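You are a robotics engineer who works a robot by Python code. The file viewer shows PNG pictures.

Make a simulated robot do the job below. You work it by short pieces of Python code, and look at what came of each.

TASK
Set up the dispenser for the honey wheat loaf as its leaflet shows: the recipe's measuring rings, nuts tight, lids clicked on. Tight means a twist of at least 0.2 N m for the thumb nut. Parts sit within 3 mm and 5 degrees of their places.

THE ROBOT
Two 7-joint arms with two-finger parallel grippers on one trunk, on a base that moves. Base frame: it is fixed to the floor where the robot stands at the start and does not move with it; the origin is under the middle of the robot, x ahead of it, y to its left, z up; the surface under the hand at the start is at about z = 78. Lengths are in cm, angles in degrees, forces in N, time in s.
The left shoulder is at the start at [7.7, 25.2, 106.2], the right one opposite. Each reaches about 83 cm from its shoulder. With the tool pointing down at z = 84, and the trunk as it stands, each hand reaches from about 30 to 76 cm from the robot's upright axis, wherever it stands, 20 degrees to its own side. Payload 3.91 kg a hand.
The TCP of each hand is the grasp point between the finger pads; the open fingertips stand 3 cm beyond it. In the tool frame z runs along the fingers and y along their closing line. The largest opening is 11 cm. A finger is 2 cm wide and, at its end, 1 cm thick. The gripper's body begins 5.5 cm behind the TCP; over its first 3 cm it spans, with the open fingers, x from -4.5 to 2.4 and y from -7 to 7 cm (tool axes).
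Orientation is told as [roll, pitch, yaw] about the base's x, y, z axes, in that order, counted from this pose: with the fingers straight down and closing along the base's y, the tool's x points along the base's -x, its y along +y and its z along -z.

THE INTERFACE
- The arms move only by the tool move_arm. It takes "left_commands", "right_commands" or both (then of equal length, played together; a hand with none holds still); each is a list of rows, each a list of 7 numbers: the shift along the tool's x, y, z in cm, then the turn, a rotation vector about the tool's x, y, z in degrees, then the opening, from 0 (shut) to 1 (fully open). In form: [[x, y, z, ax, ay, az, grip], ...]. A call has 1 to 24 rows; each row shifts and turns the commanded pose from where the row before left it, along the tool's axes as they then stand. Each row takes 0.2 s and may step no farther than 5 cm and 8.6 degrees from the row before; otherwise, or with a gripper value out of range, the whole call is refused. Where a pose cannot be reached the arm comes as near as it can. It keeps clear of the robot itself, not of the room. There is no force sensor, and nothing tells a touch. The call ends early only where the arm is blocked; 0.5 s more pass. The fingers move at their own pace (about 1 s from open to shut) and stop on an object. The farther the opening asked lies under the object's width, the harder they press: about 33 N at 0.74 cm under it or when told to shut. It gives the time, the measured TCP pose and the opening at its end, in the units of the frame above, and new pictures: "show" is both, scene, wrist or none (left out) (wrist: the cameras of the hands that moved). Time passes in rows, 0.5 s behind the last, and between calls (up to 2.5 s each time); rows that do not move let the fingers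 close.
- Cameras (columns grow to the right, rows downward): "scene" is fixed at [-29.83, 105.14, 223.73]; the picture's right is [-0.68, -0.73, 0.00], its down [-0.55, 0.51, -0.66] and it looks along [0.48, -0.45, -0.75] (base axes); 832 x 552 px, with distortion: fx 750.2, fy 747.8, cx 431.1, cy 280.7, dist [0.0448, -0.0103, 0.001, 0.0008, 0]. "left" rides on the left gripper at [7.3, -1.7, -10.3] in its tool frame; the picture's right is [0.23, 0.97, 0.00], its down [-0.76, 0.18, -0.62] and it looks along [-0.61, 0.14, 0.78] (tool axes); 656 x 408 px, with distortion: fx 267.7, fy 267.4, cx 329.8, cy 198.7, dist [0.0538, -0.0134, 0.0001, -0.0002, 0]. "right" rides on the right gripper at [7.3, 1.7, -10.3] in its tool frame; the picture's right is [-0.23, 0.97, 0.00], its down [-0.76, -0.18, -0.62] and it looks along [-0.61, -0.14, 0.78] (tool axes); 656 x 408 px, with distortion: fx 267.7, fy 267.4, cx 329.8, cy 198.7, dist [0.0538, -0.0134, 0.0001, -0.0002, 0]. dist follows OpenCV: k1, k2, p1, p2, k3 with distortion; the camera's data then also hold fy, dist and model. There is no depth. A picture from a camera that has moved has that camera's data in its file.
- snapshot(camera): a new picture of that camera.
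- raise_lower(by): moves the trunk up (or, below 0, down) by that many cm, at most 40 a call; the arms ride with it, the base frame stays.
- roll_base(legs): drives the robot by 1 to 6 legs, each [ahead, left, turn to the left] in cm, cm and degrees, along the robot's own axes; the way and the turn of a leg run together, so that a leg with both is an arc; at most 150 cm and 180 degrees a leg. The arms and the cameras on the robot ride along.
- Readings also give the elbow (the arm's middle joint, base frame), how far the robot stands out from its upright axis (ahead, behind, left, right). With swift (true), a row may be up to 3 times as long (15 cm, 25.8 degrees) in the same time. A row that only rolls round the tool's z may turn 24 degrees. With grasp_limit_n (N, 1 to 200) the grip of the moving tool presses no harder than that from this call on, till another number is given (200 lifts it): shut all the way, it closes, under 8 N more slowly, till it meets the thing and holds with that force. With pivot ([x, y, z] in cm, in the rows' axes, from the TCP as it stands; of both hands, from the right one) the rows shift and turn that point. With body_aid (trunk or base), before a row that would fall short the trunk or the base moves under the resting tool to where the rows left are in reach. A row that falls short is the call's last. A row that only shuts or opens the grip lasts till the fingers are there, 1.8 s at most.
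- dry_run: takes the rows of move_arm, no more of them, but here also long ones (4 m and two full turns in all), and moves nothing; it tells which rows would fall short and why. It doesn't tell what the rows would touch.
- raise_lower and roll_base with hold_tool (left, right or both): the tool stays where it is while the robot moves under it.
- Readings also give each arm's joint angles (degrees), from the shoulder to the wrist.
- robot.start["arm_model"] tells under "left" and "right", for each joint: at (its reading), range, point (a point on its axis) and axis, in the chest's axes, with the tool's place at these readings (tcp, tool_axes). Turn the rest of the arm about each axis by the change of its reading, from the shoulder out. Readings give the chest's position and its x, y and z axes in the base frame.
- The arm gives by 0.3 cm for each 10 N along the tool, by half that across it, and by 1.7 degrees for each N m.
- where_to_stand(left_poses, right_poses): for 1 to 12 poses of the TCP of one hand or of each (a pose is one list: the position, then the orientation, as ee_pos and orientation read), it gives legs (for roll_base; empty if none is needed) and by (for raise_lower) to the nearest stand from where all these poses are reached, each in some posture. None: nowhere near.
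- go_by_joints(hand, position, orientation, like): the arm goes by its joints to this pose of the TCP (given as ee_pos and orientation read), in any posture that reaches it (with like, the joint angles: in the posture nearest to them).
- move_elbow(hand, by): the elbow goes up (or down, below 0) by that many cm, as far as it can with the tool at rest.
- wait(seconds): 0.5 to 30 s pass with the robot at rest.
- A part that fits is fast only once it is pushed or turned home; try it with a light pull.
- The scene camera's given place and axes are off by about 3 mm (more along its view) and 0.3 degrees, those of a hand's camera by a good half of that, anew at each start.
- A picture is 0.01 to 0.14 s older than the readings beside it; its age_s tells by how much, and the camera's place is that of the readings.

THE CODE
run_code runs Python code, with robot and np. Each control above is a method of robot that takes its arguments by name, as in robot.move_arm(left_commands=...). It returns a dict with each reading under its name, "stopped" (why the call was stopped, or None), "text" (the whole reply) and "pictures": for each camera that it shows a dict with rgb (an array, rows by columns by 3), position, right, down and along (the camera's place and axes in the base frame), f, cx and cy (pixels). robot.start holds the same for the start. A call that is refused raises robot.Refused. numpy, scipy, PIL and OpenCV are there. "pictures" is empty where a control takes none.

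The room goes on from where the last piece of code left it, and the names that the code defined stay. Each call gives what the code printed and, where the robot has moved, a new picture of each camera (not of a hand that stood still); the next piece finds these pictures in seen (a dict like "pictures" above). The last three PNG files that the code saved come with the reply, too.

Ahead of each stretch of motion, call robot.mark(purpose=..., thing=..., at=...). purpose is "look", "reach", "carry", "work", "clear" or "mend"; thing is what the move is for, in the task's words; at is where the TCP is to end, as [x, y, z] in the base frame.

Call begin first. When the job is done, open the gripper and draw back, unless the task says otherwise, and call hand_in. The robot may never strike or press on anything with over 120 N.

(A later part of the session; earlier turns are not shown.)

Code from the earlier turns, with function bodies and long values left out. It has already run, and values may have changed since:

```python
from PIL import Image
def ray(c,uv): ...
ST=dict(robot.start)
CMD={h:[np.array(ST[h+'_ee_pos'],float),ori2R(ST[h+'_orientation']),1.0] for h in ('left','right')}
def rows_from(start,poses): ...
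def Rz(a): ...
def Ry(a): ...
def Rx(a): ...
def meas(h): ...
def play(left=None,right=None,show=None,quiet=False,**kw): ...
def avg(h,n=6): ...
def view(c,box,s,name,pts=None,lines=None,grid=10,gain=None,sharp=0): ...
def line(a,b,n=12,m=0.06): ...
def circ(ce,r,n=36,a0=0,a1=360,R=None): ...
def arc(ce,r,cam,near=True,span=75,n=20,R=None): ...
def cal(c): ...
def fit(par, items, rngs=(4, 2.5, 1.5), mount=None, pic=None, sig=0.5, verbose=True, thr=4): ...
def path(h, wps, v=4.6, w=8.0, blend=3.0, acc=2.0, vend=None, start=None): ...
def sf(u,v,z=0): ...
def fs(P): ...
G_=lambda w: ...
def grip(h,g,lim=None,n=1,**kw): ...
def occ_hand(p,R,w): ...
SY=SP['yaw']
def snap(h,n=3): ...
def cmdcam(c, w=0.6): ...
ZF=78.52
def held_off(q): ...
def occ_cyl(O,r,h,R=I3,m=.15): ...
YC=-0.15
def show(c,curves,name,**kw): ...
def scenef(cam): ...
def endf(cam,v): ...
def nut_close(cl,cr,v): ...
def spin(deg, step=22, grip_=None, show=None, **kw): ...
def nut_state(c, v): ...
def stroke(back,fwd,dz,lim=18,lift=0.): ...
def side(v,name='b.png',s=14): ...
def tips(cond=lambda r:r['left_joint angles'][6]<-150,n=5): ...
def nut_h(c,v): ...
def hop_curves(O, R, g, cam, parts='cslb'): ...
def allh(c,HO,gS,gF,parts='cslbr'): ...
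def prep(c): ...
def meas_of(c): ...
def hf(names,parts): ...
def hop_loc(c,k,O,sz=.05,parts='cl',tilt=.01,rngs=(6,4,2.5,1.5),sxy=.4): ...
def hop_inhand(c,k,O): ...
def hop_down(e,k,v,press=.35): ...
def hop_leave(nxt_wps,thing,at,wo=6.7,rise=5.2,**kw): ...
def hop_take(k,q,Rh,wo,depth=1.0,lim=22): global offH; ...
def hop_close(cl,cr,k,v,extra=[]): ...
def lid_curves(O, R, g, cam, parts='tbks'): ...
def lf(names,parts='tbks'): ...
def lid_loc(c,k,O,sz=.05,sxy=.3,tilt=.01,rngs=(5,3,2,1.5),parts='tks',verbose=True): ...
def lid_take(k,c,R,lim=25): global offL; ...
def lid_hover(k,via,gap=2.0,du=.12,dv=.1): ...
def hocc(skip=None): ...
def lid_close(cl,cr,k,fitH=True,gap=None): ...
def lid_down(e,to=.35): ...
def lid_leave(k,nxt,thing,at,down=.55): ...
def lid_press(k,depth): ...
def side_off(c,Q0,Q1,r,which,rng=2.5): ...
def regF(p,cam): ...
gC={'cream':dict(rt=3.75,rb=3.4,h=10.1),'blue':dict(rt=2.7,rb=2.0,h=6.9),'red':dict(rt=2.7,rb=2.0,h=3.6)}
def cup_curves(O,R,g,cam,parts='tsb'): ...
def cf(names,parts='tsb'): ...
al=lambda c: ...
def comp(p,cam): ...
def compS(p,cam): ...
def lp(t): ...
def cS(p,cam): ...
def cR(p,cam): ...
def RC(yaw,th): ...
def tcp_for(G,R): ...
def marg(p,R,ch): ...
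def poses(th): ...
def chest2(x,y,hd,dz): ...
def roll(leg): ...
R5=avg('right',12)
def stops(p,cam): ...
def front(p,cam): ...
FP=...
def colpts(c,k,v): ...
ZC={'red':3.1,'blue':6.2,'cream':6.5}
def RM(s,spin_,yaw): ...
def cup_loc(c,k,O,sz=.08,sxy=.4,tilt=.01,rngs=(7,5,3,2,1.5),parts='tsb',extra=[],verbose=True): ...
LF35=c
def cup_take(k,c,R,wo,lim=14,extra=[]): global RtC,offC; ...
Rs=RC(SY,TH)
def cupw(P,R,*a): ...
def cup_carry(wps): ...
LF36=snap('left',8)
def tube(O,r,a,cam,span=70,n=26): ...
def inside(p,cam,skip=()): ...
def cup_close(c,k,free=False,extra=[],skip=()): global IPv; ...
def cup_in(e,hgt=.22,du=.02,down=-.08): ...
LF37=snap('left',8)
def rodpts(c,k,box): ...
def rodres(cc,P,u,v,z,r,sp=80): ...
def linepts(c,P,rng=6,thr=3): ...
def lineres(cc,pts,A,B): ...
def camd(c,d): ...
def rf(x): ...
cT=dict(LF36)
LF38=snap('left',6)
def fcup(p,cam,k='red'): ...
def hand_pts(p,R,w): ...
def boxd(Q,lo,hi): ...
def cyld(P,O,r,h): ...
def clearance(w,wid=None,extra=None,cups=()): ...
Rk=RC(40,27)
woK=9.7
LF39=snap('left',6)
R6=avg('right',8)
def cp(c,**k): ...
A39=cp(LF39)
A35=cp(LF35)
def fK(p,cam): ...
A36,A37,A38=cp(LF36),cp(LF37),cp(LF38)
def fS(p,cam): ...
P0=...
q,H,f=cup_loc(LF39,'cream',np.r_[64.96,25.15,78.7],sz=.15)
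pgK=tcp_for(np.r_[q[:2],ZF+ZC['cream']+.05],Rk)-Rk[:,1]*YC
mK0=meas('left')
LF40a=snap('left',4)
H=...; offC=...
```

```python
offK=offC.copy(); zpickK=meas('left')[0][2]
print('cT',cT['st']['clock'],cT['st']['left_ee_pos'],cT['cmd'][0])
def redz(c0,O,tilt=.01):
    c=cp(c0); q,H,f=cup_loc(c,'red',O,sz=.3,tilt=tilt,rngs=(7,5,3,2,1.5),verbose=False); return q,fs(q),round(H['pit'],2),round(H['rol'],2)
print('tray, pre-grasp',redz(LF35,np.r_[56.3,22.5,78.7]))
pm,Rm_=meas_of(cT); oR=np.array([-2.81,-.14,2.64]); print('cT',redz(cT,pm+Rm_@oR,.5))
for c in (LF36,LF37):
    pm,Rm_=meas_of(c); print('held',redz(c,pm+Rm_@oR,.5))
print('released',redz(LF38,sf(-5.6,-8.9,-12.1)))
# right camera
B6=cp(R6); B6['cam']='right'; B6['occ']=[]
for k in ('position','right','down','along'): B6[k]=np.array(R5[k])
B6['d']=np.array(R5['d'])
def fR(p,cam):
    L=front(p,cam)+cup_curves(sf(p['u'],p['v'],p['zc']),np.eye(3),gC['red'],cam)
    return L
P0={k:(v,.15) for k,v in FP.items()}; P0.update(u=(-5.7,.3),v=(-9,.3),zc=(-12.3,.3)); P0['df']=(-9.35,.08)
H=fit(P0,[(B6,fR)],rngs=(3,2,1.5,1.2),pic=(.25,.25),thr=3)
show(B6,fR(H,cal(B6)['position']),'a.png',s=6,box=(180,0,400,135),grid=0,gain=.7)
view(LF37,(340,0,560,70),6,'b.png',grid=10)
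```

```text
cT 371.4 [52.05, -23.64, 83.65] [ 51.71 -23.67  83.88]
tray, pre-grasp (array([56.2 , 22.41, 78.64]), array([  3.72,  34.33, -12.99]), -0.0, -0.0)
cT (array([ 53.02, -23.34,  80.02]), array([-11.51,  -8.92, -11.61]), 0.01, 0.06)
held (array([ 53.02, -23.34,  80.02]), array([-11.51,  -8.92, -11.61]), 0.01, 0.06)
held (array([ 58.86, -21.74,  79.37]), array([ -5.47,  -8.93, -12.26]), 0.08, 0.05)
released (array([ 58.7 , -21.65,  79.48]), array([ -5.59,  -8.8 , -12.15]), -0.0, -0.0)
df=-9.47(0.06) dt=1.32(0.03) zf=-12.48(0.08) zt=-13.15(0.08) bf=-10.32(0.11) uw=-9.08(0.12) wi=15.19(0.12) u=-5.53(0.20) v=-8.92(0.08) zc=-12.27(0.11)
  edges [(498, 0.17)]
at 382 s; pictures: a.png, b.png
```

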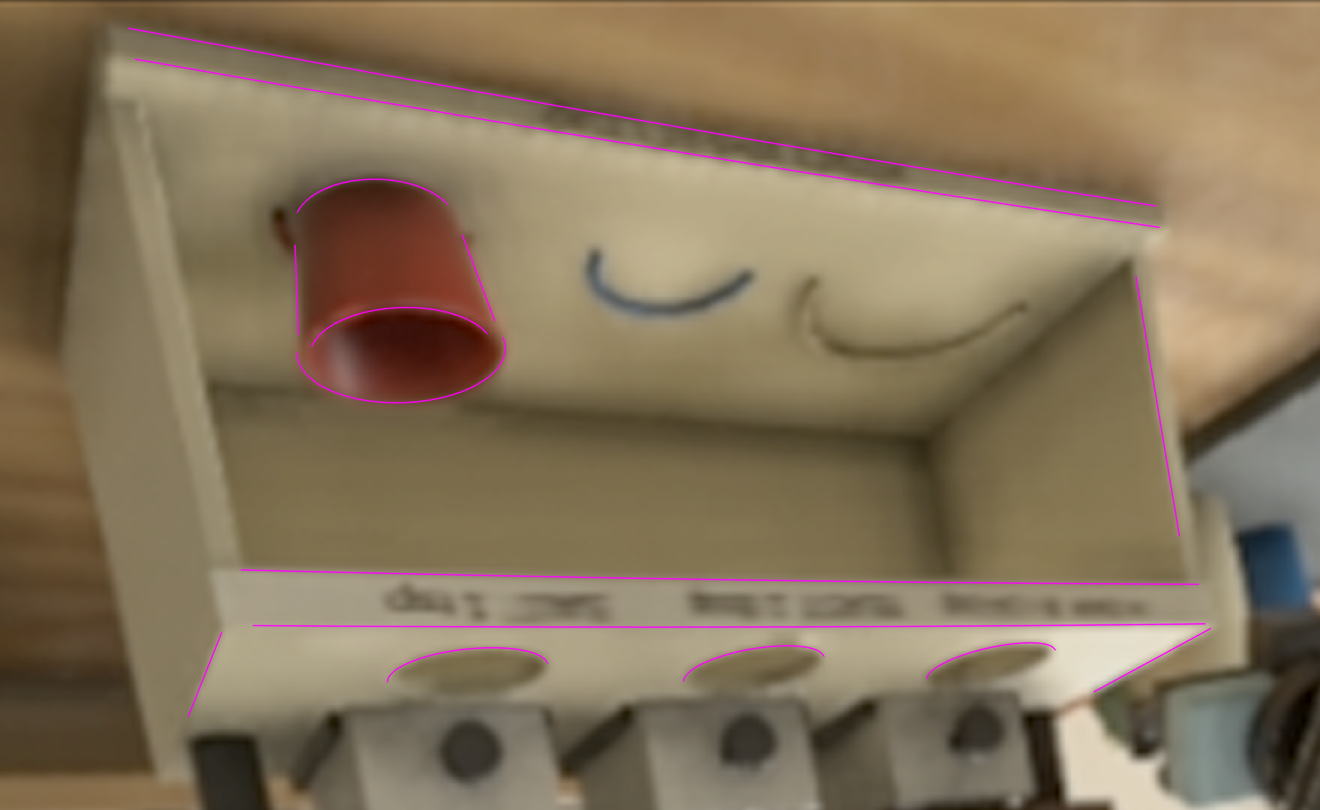

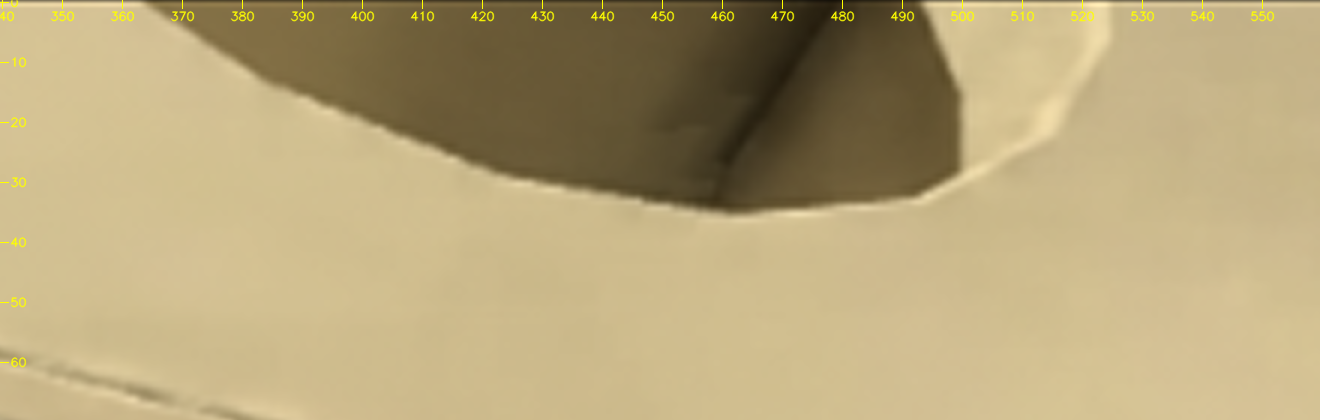

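```python
c=A37
L=[circ(sf(-5.64,-8.88,z),2.21,60) for z in (0,-.3,-.6,-.9,-1.3)]
show(c,L,'a.png',s=6,box=(360,0,560,70),grid=10)
view(LF38,(380,0,656,100),5,'b.png',grid=10,gain=.8)
view(LF36,(380,0,656,100),5,'c.png',grid=10,gain=.8)
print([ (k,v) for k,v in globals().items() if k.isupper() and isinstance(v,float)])
```

```text
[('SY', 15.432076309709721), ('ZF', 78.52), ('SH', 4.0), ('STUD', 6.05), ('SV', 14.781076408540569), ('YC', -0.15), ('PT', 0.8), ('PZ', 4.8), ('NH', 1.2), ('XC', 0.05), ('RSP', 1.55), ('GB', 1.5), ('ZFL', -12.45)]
at 382 s; pictures: a.png, b.png, c.png
```

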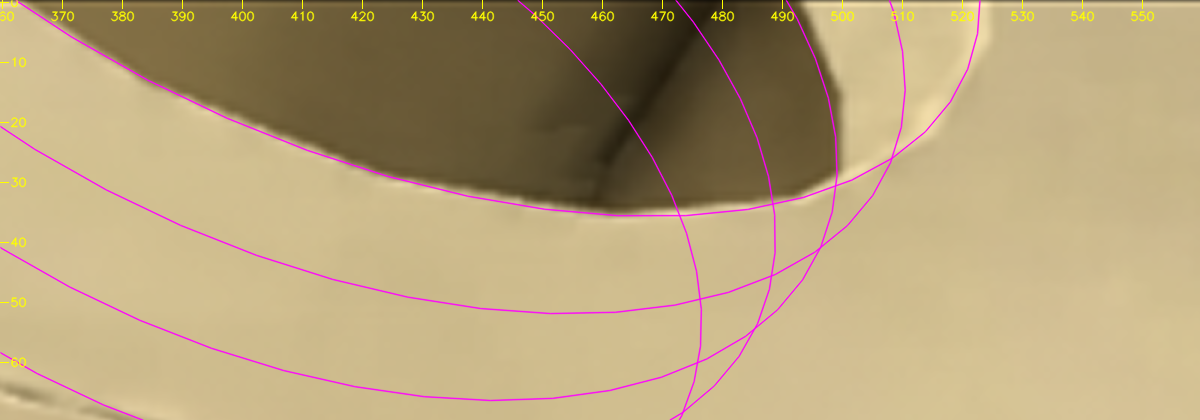

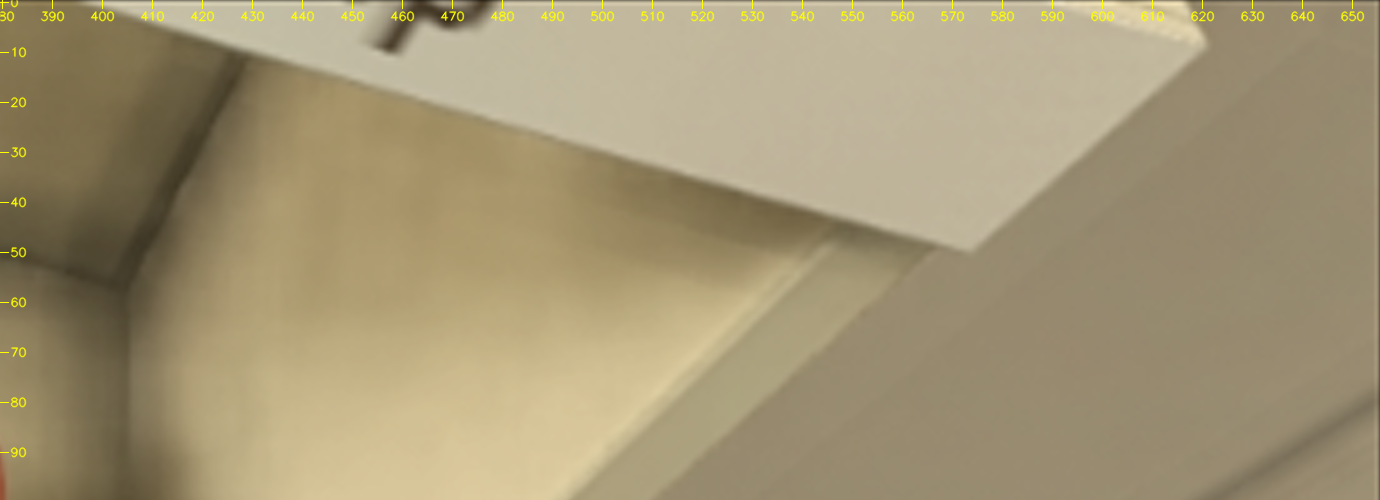

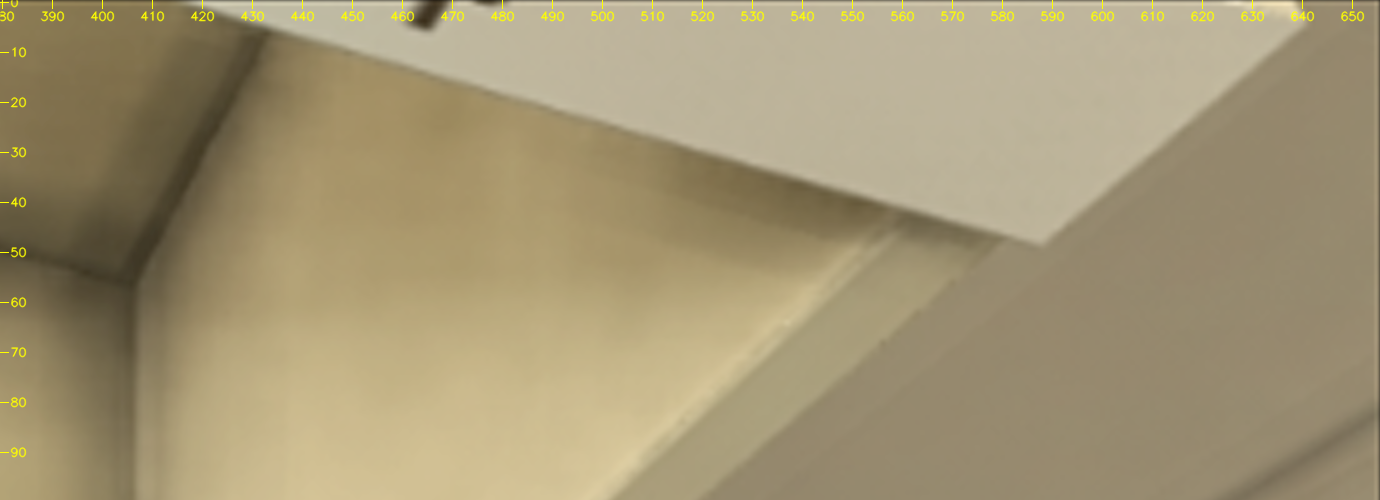

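```python
cs=avg('scene',2); cs['cam']='scene'; cc=cal(cs); r_=ray(cc,(448.5,331)); r_=np.array(r_)[-1] if np.ndim(r_)>1 else np.array(r_); Py=cc['position']+r_*(83-cc['position'][2])/r_[2]; print('yellow top',Py,fs(Py))
offC=offK.copy(); print(offC, Rs@offC)
O0=CMD['left'][0]+Rk@(offC-[0,YC,0]); print(O0,fs(O0))
zTK=86.95   # wanted measured TCP height at hover
hov=cupw(sf(-14.45-.25,9.0,-12),Rs,1.6); hov[0][2]=zTK+.15
wps=[cupw(O0+[-.3,-.3,2.2],Rk,2.0),cupw(sf(7,32.5,-7),RC(36,27)),cupw(sf(-12,27,-7),RC(22,27)),cupw(sf(-18.5,18.5,-8.5),Rs),cupw(sf(-17.5,10.2,-11),Rs,3.2),hov]
w=path('left',wps,blend=2.5,v=4.4)
ex=np.vstack([offC+(Rk.T@(circ(np.array([0,0,z]),r,16)).T).T for z,r in ((0,3.8),(5,4.0),(10.55,4.22))])
clearance(w,wid=8.2,extra=ex,cups=('blue',))
print([round(cyld(np.vstack([hand_pts(p,R,8.2),p+ex@R.T]),np.r_[Py[:2],ZF],2.8,4.6),1) for p,R,g in w])
print(robot.dry_run(left_commands=rows_from(CMD['left'],w[:24]))['text'])
```

```text
yellow top [46.36 28.91 83.  ] [-4.03 43.21 -8.63]
[-5.5  -0.19  4.59] [ 1.49  0.61 -6.99]
[65.23 25.23 78.77] [ 13.17  34.65 -12.86]
0 [11.4 33.8 -4.2] stand 4.6 top 4.7 blue 2.4 low 80.4
1 [ 9.9 33.3 -2.8] stand 4.4 top 4.4 blue 3.6 low 81.8
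2 [ 6.7 32.3 -0.8] stand 4.5 top 3.8 blue 5.9 low 83.8
3 [ 3.  31.2 -0. ] stand 4.7 top 4.7 blue 9.0 low 84.6
4 [-1.  30.2 -0. ] stand 4.6 top 5.4 blue 12.6 low 84.6
5 [-5.  29.1 -0. ] stand 4.8 top 5.7 blue 16.5 low 84.6
6 [-9. 28. -0.] stand 5.7 top 6.4 blue 20.4 low 84.6
7 [-12.9  26.7  -0.1] stand 5.2 top 7.1 blue 24.4 low 84.6
8 [-15.8  24.   -0.5] stand 4.2 top 7.5 blue 28.3 low 84.1
9 [-18.3  20.7  -1.1] stand 4.8 top 8.1 blue 32.2 low 83.5
10 [-19.8  17.7  -1.8] stand 4.9 top 8.7 blue 35.1 low 82.9
11 [-19.7  14.9  -2.6] stand 4.5 top 8.4 blue 36.6 low 82.1
12 [-19.3  12.1  -3.4] stand 4.0 top 8.0 blue 38.0 low 81.2
13 [-18.6  10.2  -4. ] stand 3.3 top 7.3 blue 38.7 low 80.6
14 [-17.5   9.5  -4.3] stand 2.2 top 6.3 blue 38.4 low 80.3
15 [-16.3   9.   -4.5] stand 1.0 top 5.1 blue 37.9 low 80.1
[np.float64(6.4), np.float64(6.6), np.float64(7.5), np.float64(7.7), np.float64(6.9), np.float64(7.2), np.float64(8.8), np.float64(11.2), np.float64(15.0), np.float64(19.0), np.float64(22.1), np.float64(24.2), np.float64(26.3), np.float64(27.7), np.float64(27.9), np.float64(28.0)]
every row is in reach
at 382 s; pictures: scene
```

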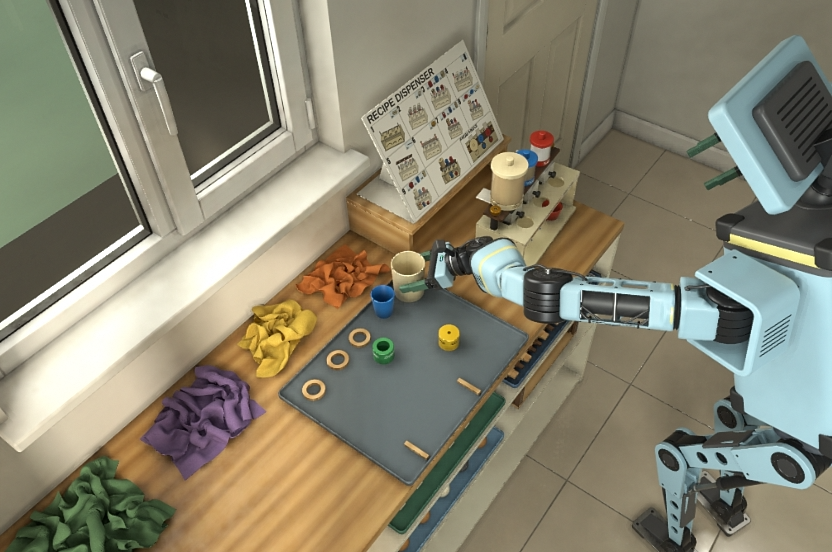

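```python
robot.mark(purpose='carry',thing='cream cup',at=list(map(float,cupw(sf(-5.7,9,-12.1),Rs)[0])))
play(left=w)
LF41=snap('left',8); R7=avg('right',8)
view(LF41,(0,0,656,300),2,'a.png',grid=0); view(R7,(180,0,400,135),6,'b.png',grid=10,gain=.7)
```

```text
left pos [43.93 -7.46 87.06] ori [-0.4, 63.1, -164.9] w 8.06 | meas-cmd [ 0.27 -0.08 -0.04] [ 0.2  -0.05  0.02] | J [102.2, 33.4, -111.4, 114.6, 10.1, -99.0, -61.6] stopped None t 385.4
at 385 s; pictures: scene, left, a.png, b.png
```

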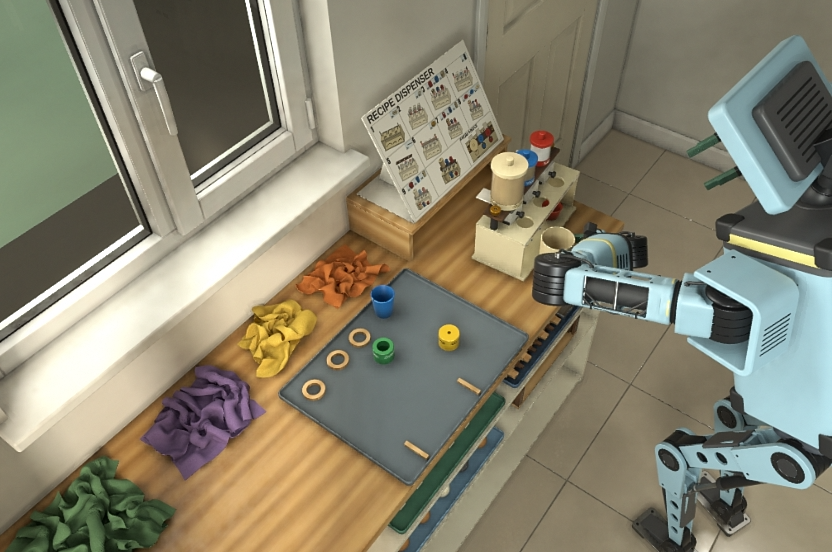

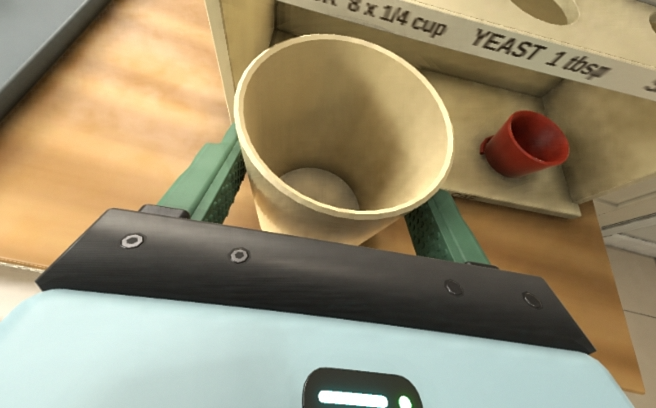

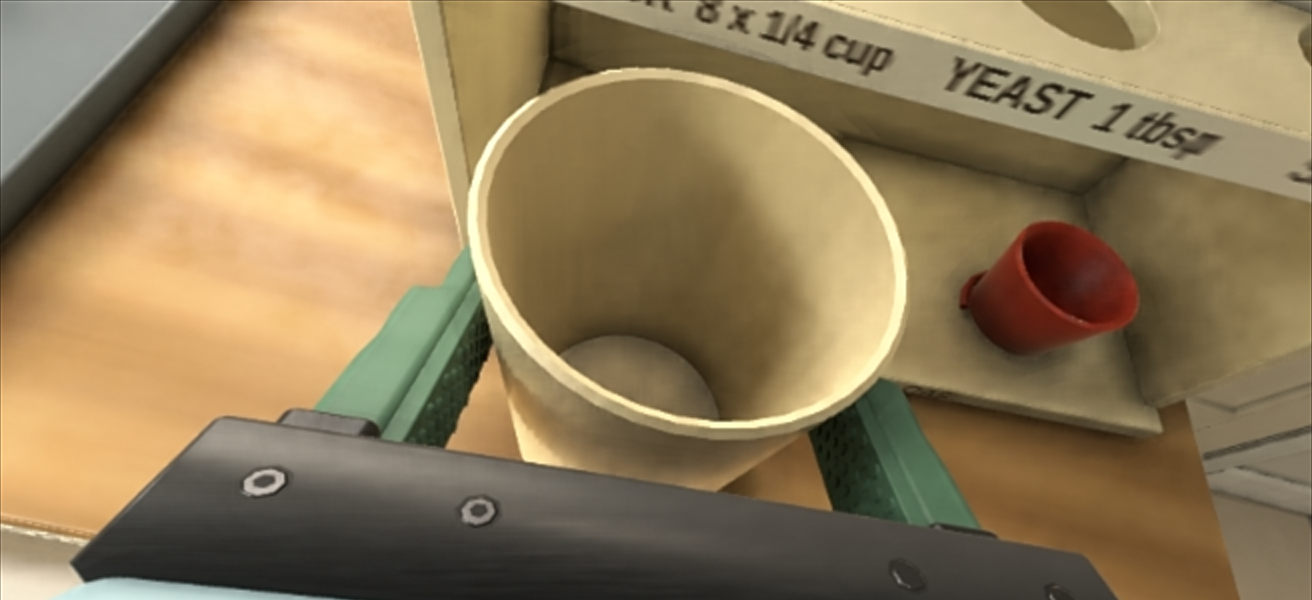

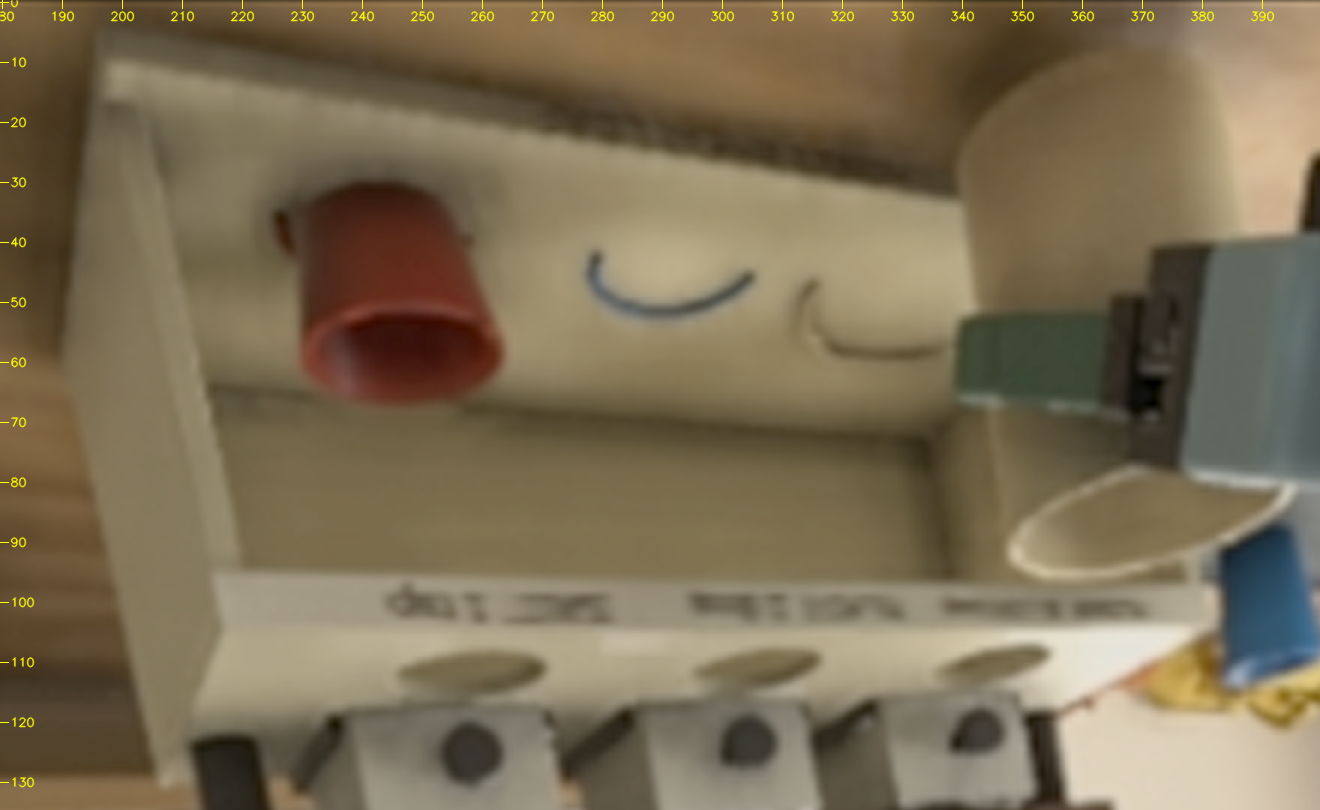

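```python
def rcam(c0):
    B=cp(c0); B['cam']='right'; B['occ']=[]
    for k in ('position','right','down','along'): B[k]=np.array(R5[k])
    B['d']=np.array(B6['d']); return B
def handocc(c): pm,Rm_=meas_of(c); return occ_hand(pm,Rm_,c['st']['left_width'])
DECK=('box',sf(0,0,0),Rz(SY),np.array([-9.25,-16,-1.2]),np.array([4.4,16,0]))
def fstand(p,cam,skip=()):
    cl_=fs(cam); w=p['w']; f=p['df']; zf=p['zf']; L=[]; right=cl_[1]<-15
    L.append(line(sf(f,w,p['sb']),sf(f,-w,p['sb']),90,.02)); L.append(line(sf(f,w,0),sf(f,-w,0),90,.02))
    L.append(line(sf(p['bf'],16,zf),sf(p['bf'],-16,zf),70,.02))
    if right: L.append(line(sf(p['bf'],16,p['zt']),sf(p['bf'],-16,p['zt']),60,.02))
    for k in (1,0,-1): L.append(arc(sf(-5.7,9*k,0),2.21,cam,True,85,20))
    for s in (1,-1):
        if right or s*cl_[1]<14: L.append(line(sf(p['uw'],s*p['wi'],-2.5),sf(p['uw'],s*p['wi'],zf+.3),16))
        if right: L.append(line(sf(f,s*w,0),sf(-2,s*w,0),14))
        else: L.append(line(sf(p['uw'],s*w,-2.5),sf(p['uw'],s*w,zf+.3),16))
    if not right and 'blue' not in skip: L+=tube(sf(-5.7,0,zf+.19),2.51,.19,cam)
    L+=cup_curves(sf(p['ru'],p['rv'],zf),np.eye(3),{**gC['red'],'h':p['rh'],'rt':p['rrt'],'rs':p['rrt']-.05},cam)
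    return L
def fcream(p,cam,s=''):
    g={**gC['cream'],'h':p['h']}; return cup_curves(sf(p['u'+s],p['v'+s],p['top'+s]-p['h']),Rz(SY)@Ry(p['pit'+s])@Rx(p['rol'+s]),g,cam)
PS=dict(w=(15.94,.05),df=(-9.42,.15),sb=(-1.32,.15),zf=(-12.35,.3),zt=(-13.05,.3),bf=(-10.3,.3),uw=(-9.12,.2),wi=(15.25,.2),ru=(-5.7,.3),rv=(-8.95,.3),rh=(3.5,.15),rrt=(2.79,.04))
A41=cp(LF41); pm,Rm_=meas_of(A41); O=pm+Rm_@offK; print('by arm',fs(O))
B7=rcam(R7); A41c=None
occK=occ_cyl(O+[0,0,10.55],4.22,10.55,m=.2)
A41['occ']=handocc(A41)+[DECK]; B7['occ']=handocc(A41)
```

```text
by arm [-14.45   9.02 -11.55]
at 385 s; pictures: none, as the robot has not moved
```

```python
def joint(A,Bs,O,skip=(),extra=[],rngs=(5,3,2,1.5,1.2),deck=True):
    global HJ
    occK=occ_cyl(O+[0,0,10.55],4.22,10.55,m=.25)
    # two views of each picture (stand / cup) share one camera correction through the same dict; occlusion is done per curve
    def vis(L,cam,occ):
        return L
    A['occ']=handocc(A)+([DECK] if deck else [])
    for B in Bs: B['occ']=handocc(A)
    def mask(L,cam):
        # drop the stand's points that the cream cup hides (fixed at the first estimate)
        key=int(fs(cam)[1]<-15); 
        if key not in MK:
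            ms=[]
            for k in L:
                t=np.linspace(0.02,.98,60)[None,:,None]; S=k[:,None]+t*(cam-k[:,None]); ms.append(~((np.hypot(S[...,0]-O[0],S[...,1]-O[1])<4.55)&(S[...,2]>O[2]-.2)&(S[...,2]<O[2]+10.85)).any(1))
            MK[key]=ms
        return [k[m] for k,m in zip(L,MK[key]) if m.sum()>3]
    MK={}
    def split(L):
        out=[]
        for k in L:
            d=np.linalg.norm(np.diff(k,axis=0),axis=1); out.append(k)
        return out
    f=lambda p,cam: mask(fstand(p,cam,skip),cam)+fcream(p,cam)
    q=fs(O); P=dict(PS); P.update(u=(q[0],.3),v=(q[1],.3),top=(q[2]+10.55,.3),h=(10.6,.3),pit=(0,.6),rol=(0,.6))
    H=fit(P,[(A,f)]+[(B,f) for B in Bs]+extra,rngs=rngs,pic=(.2,.2),thr=3); HJ=H
    print(A['d'],[B['d'] for B in Bs])
    print('top - strip %.2f   bottom - floor %.2f   lead edge - strip %.2f'%(H['top']-H['sb'],H['top']-H['h']-H['zf'],H['u']+4.22-H['df']))
    show(A,f(H,cal(A)['position']),'a.png',s=2,box=(0,0,656,280),grid=0); show(Bs[0],f(H,cal(Bs[0])['position']),'b.png',s=6,box=(180,0,410,135),grid=0,gain=.7)
    return H
H=joint(A41,[B7],O)
```

```text
w=15.91(0.04) df=-9.38(0.03) sb=-1.36(0.01) zf=-12.32(0.05) zt=-12.37(0.05) bf=-10.42(0.05) uw=-9.43(0.06) wi=15.23(0.04) ru=-5.60(0.05) rv=-8.96(0.03) rh=3.58(0.03) rrt=2.81(0.01) u=-14.72(0.07) v=8.90(0.05) top=-1.14(0.03) h=10.51(0.06) pit=-0.69(0.23) rol=0.14(0.20)
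  edges [(301, 0.17), (511, 0.22)]
[ 0.06  0.23 -0.22 -0.04 -0.14 -0.09] [array([-0.01,  0.01, -0.11,  0.05, -0.05,  0.01])]
top - strip 0.22   bottom - floor 0.67   lead edge - strip -1.12
at 385 s; pictures: a.png, b.png
```

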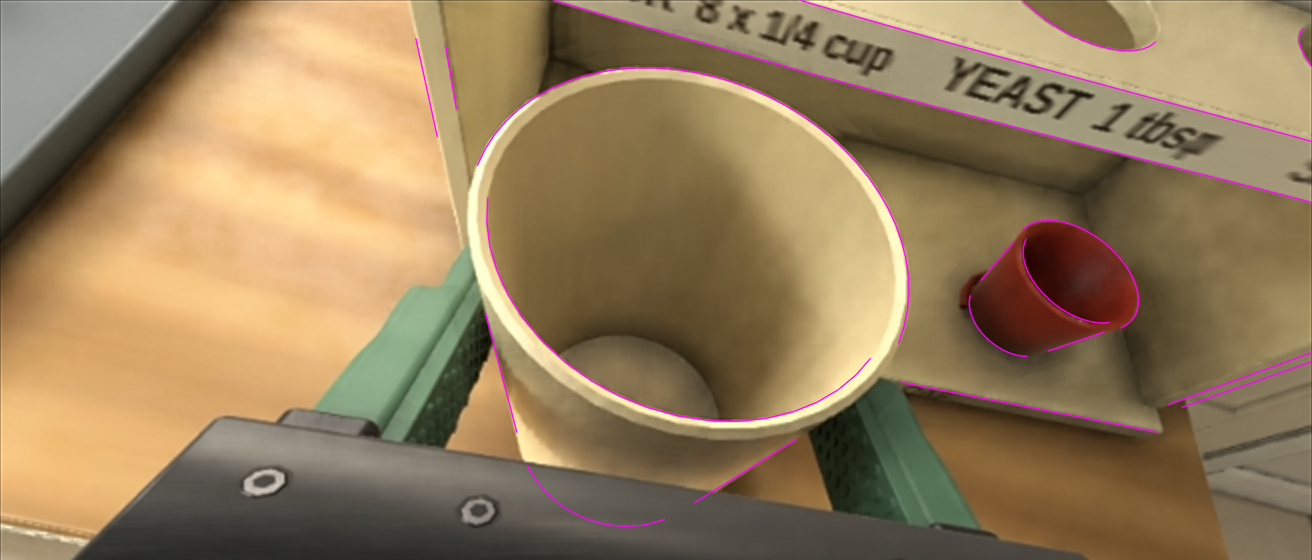

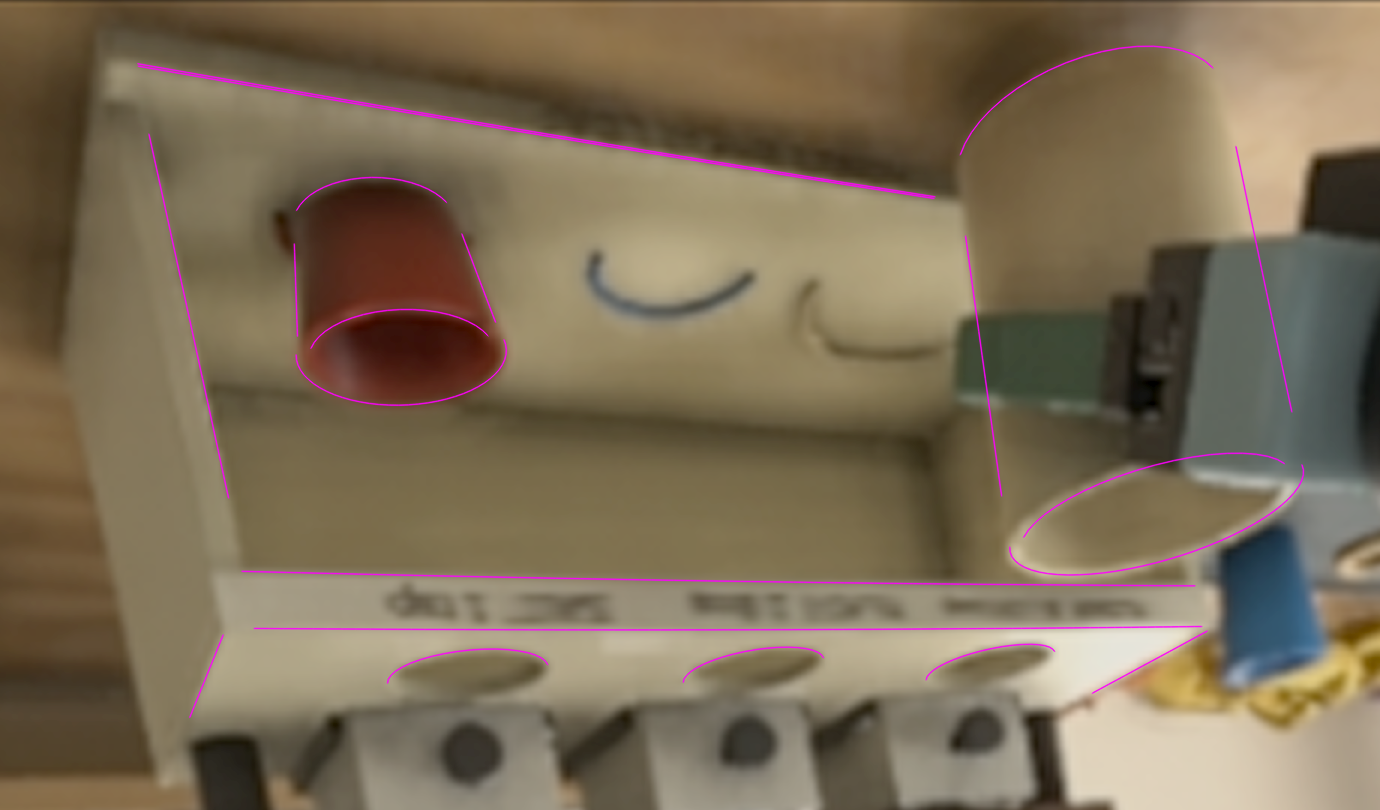

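```python
pc=CMD['left'][0].copy(); S_=Rz(SY)
play(left=path('left',[(pc+S_@np.array([.45,.08,-.36]),Rs,0,.5),(pc+S_@np.array([.92,.08,-.37]),Rs,0,.4)],blend=.1,acc=.5,vend=.2))
LF42=snap('left',8); R8=avg('right',8); A42=cp(LF42); pm,Rm_=meas_of(A42); O=pm+Rm_@offK; print('by arm',fs(O),'above floor by touch',pm[2]-zpickK-.75)
B8=rcam(R8); PS['zt']=(-13.1,.05); H=joint(A42,[B8],O,rngs=(4,3,2,1.5,1.2))
view(LF42,(250,0,450,90),6,'c.png',grid=10)
```

```text
left pos [44.78 -6.94 86.62] ori [-0.2, 63.0, -164.7] w 8.06 | meas-cmd [ 0.26  0.11 -0.11] [0.09 0.02 0.05] | J [102.1, 33.8, -111.5, 113.1, 9.7, -97.1, -61.9] stopped None t 386.5
by arm [-13.5    9.28 -11.99] above floor by touch 0.030000000000001137
w=15.93(0.03) df=-9.40(0.03) sb=-1.36(0.01) zf=-12.31(0.04) zt=-13.11(0.04) bf=-10.44(0.06) uw=-9.35(0.07) wi=15.19(0.05) ru=-5.62(0.06) rv=-8.90(0.03) rh=3.56(0.03) rrt=2.81(0.01) u=-13.71(0.08) v=9.14(0.05) top=-1.49(0.04) h=10.68(0.06) pit=0.25(0.33) rol=0.07(0.28)
  edges [(261, 0.19), (528, 0.24)]
[ 0.07  0.17 -0.14  0.04 -0.11 -0.12] [array([-0.  , -0.  , -0.05,  0.01, -0.09,  0.06])]
top - strip -0.13   bottom - floor 0.14   lead edge - strip -0.09
at 386 s; pictures: scene, left, a.png, b.png, c.png
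```

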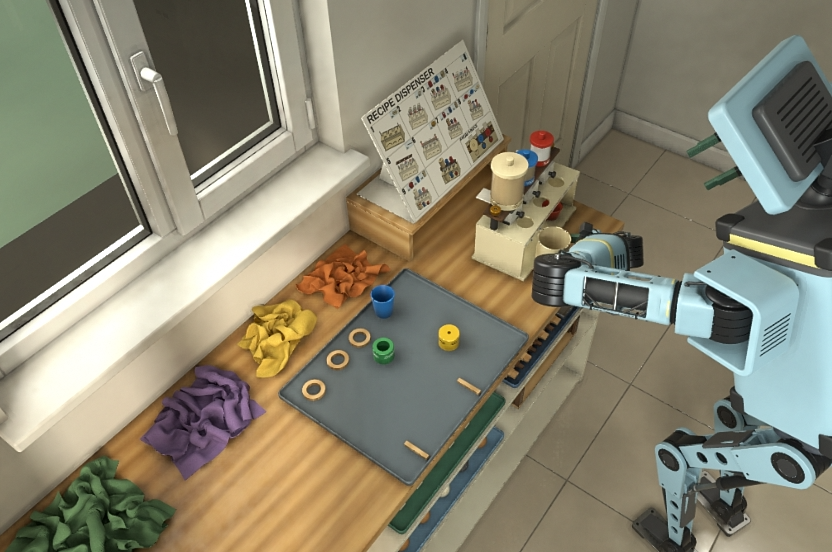

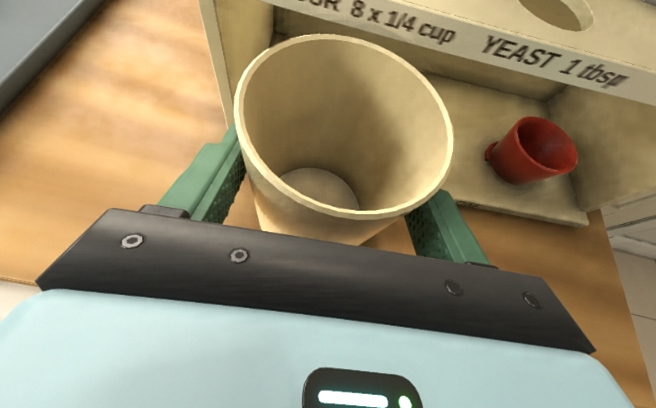

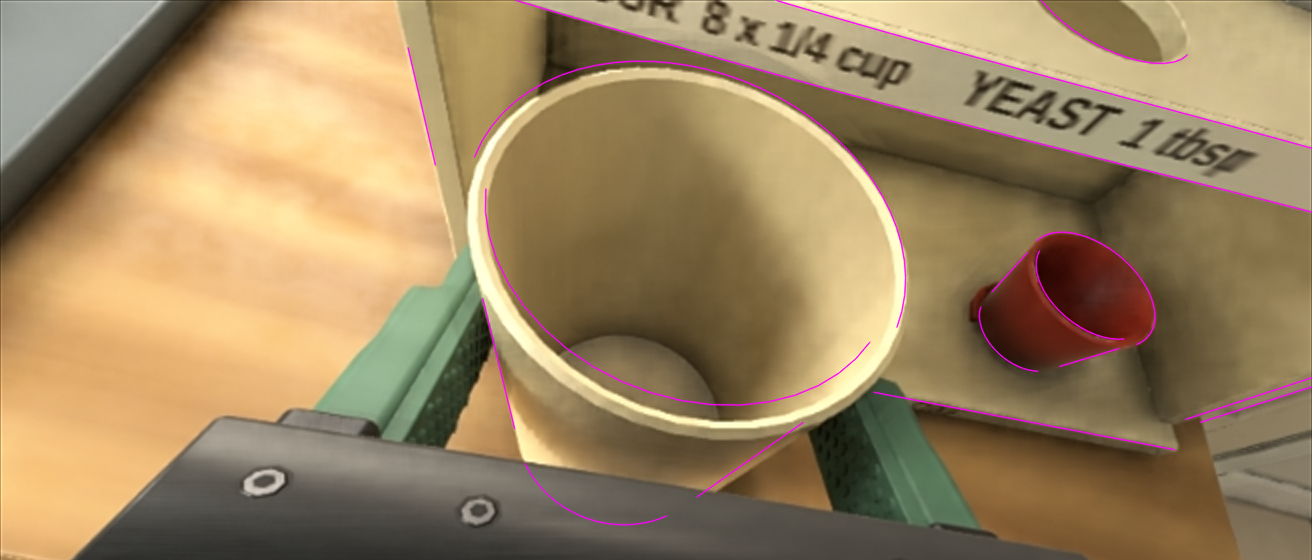

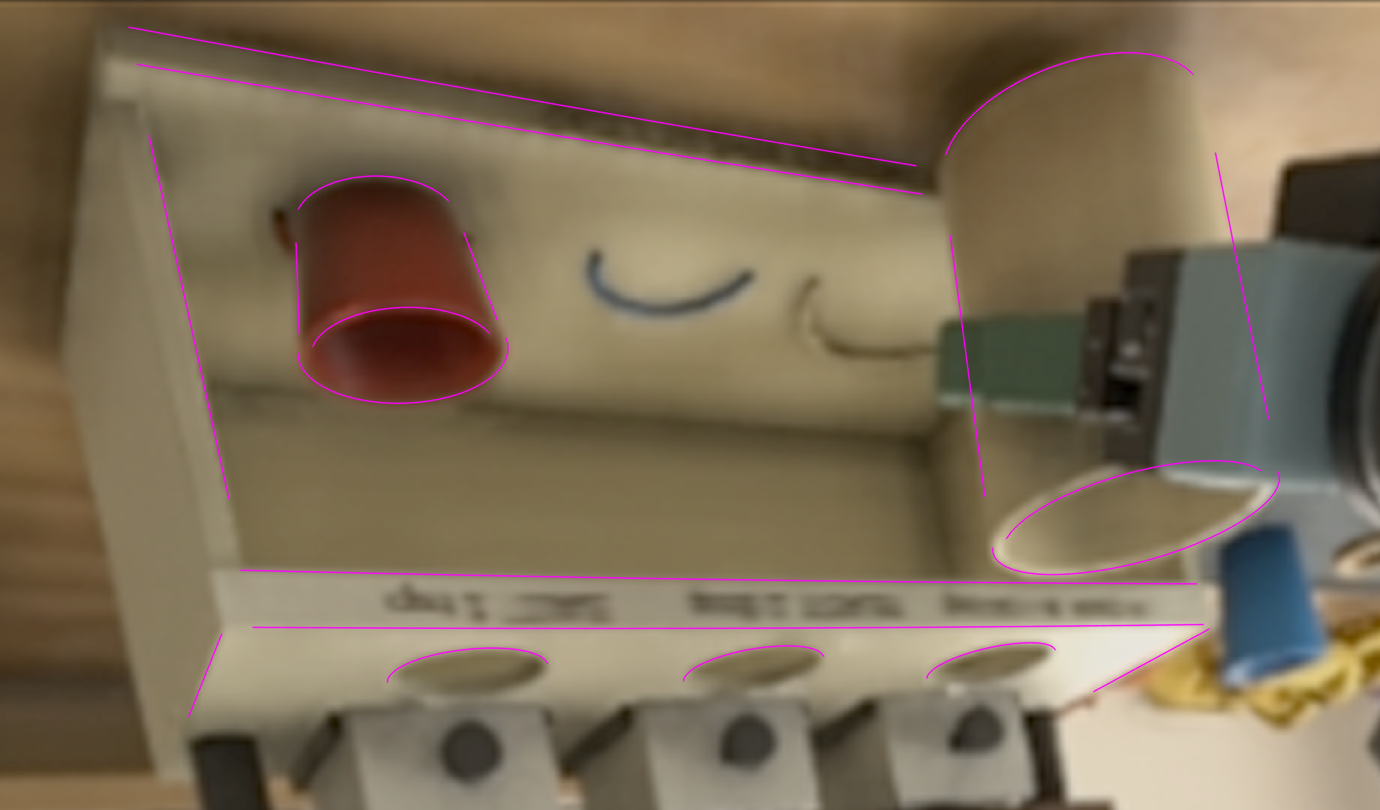

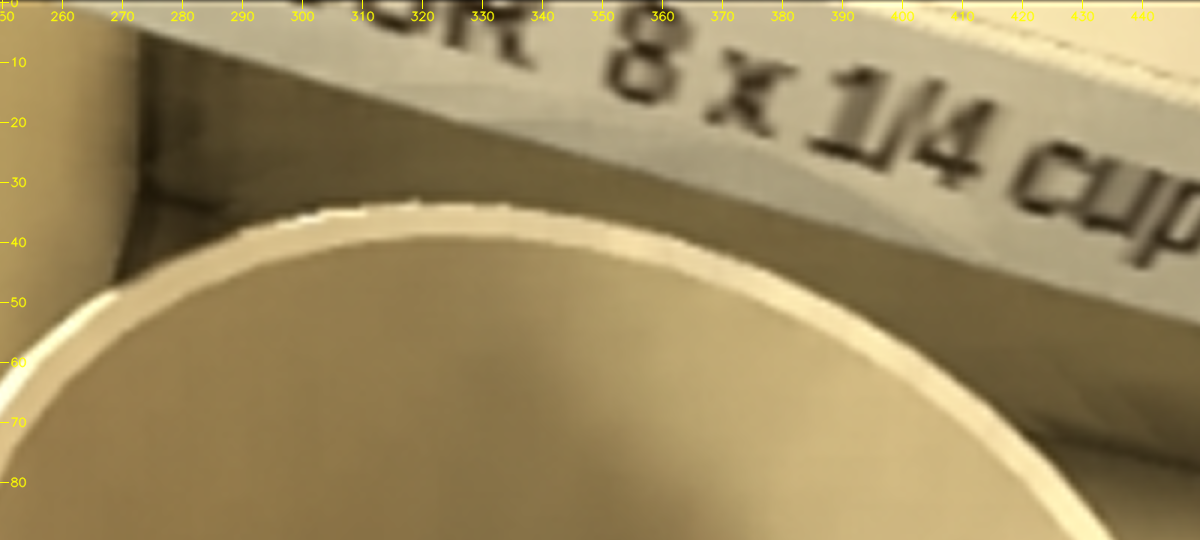

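```python
A42['d']=A41['d'].copy()
H=joint(A42,[B8],sf(-13.78,9.12,-1.56-10.55),rngs=(5,4,3,2,1.5,1.2))
```

```text
w=15.96(0.03) df=-9.65(0.07) sb=-1.30(0.01) zf=-12.69(0.05) zt=-12.95(0.04) bf=-10.11(0.08) uw=-8.88(0.08) wi=15.34(0.03) ru=-5.30(0.08) rv=-9.03(0.03) rh=3.62(0.03) rrt=2.83(0.01) u=-13.54(0.08) v=9.01(0.05) top=-1.78(0.04) h=10.54(0.06) pit=-0.45(0.22) rol=0.03(0.18)
  edges [(308, 0.16), (517, 0.28)]
[ 0.08  0.01  0.22 -0.09 -0.06 -0.12] [array([ 0.  ,  0.26, -0.52,  0.14, -0.2 ,  0.13])]
top - strip -0.48   bottom - floor 0.37   lead edge - strip 0.33
at 386 s; pictures: a.png, b.png
```

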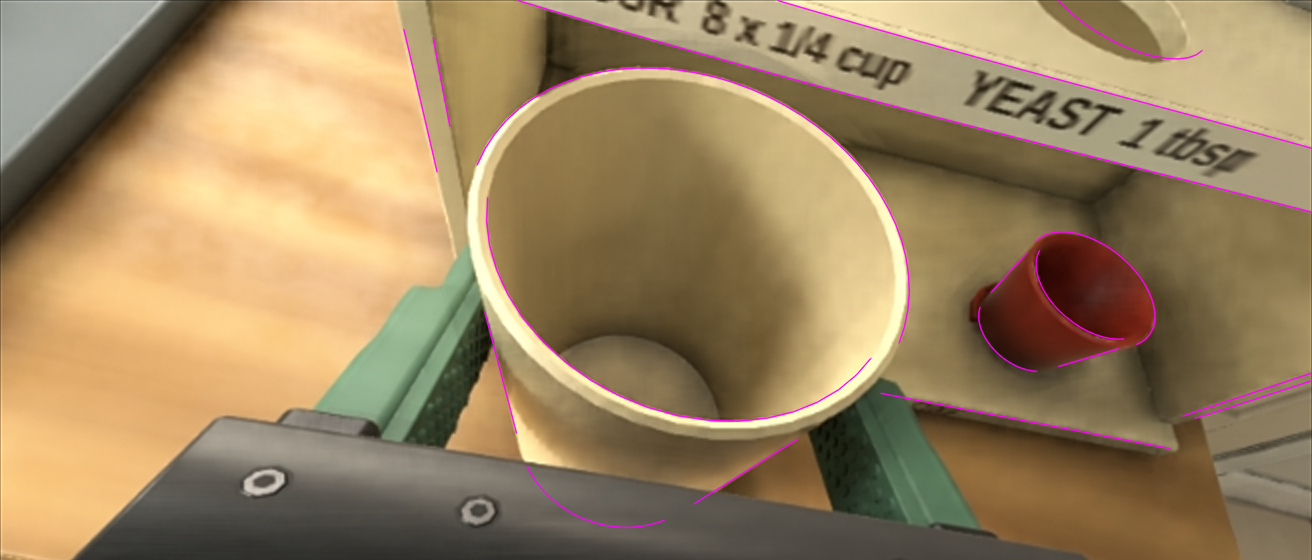

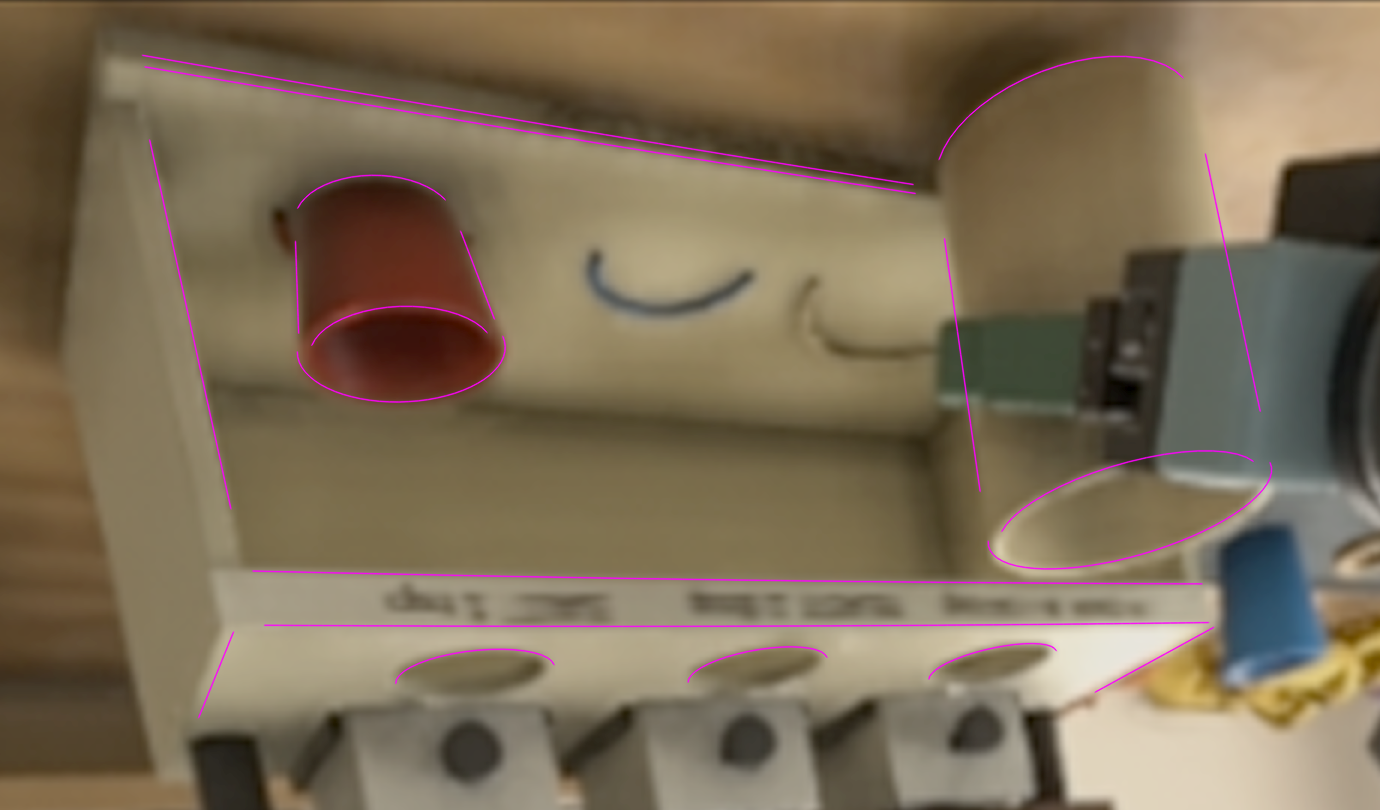

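```python
pc=CMD['left'][0].copy()
play(left=path('left',[(pc+S_@np.array([.8,-.05,.02]),Rs,0,.4),(pc+S_@np.array([7.0,-.1,.08]),Rs,0,1.1)],blend=.1,acc=.4,vend=.2))
LF43=snap('left',8); R9=avg('right',8); A43=cp(LF43); pm,Rm_=meas_of(A43); O=pm+Rm_@offK; print('by arm',fs(O),'above floor by touch',pm[2]-zpickK-.75)
view(LF43,(0,0,656,300),2,'a.png',grid=0); view(R9,(180,0,400,135),6,'b.png',grid=10,gain=.7)
```

```text
left pos [51.59 -5.28 86.59] ori [-0.2, 63.0, -164.7] w 8.06 | meas-cmd [ 0.29  0.01 -0.22] [0.09 0.02 0.05] | J [104.2, 34.5, -110.8, 101.7, 11.5, -84.9, -65.6] stopped None t 388.9
by arm [ -6.49   9.07 -12.02] above floor by touch 0.0
at 389 s; pictures: scene, left, a.png, b.png
```

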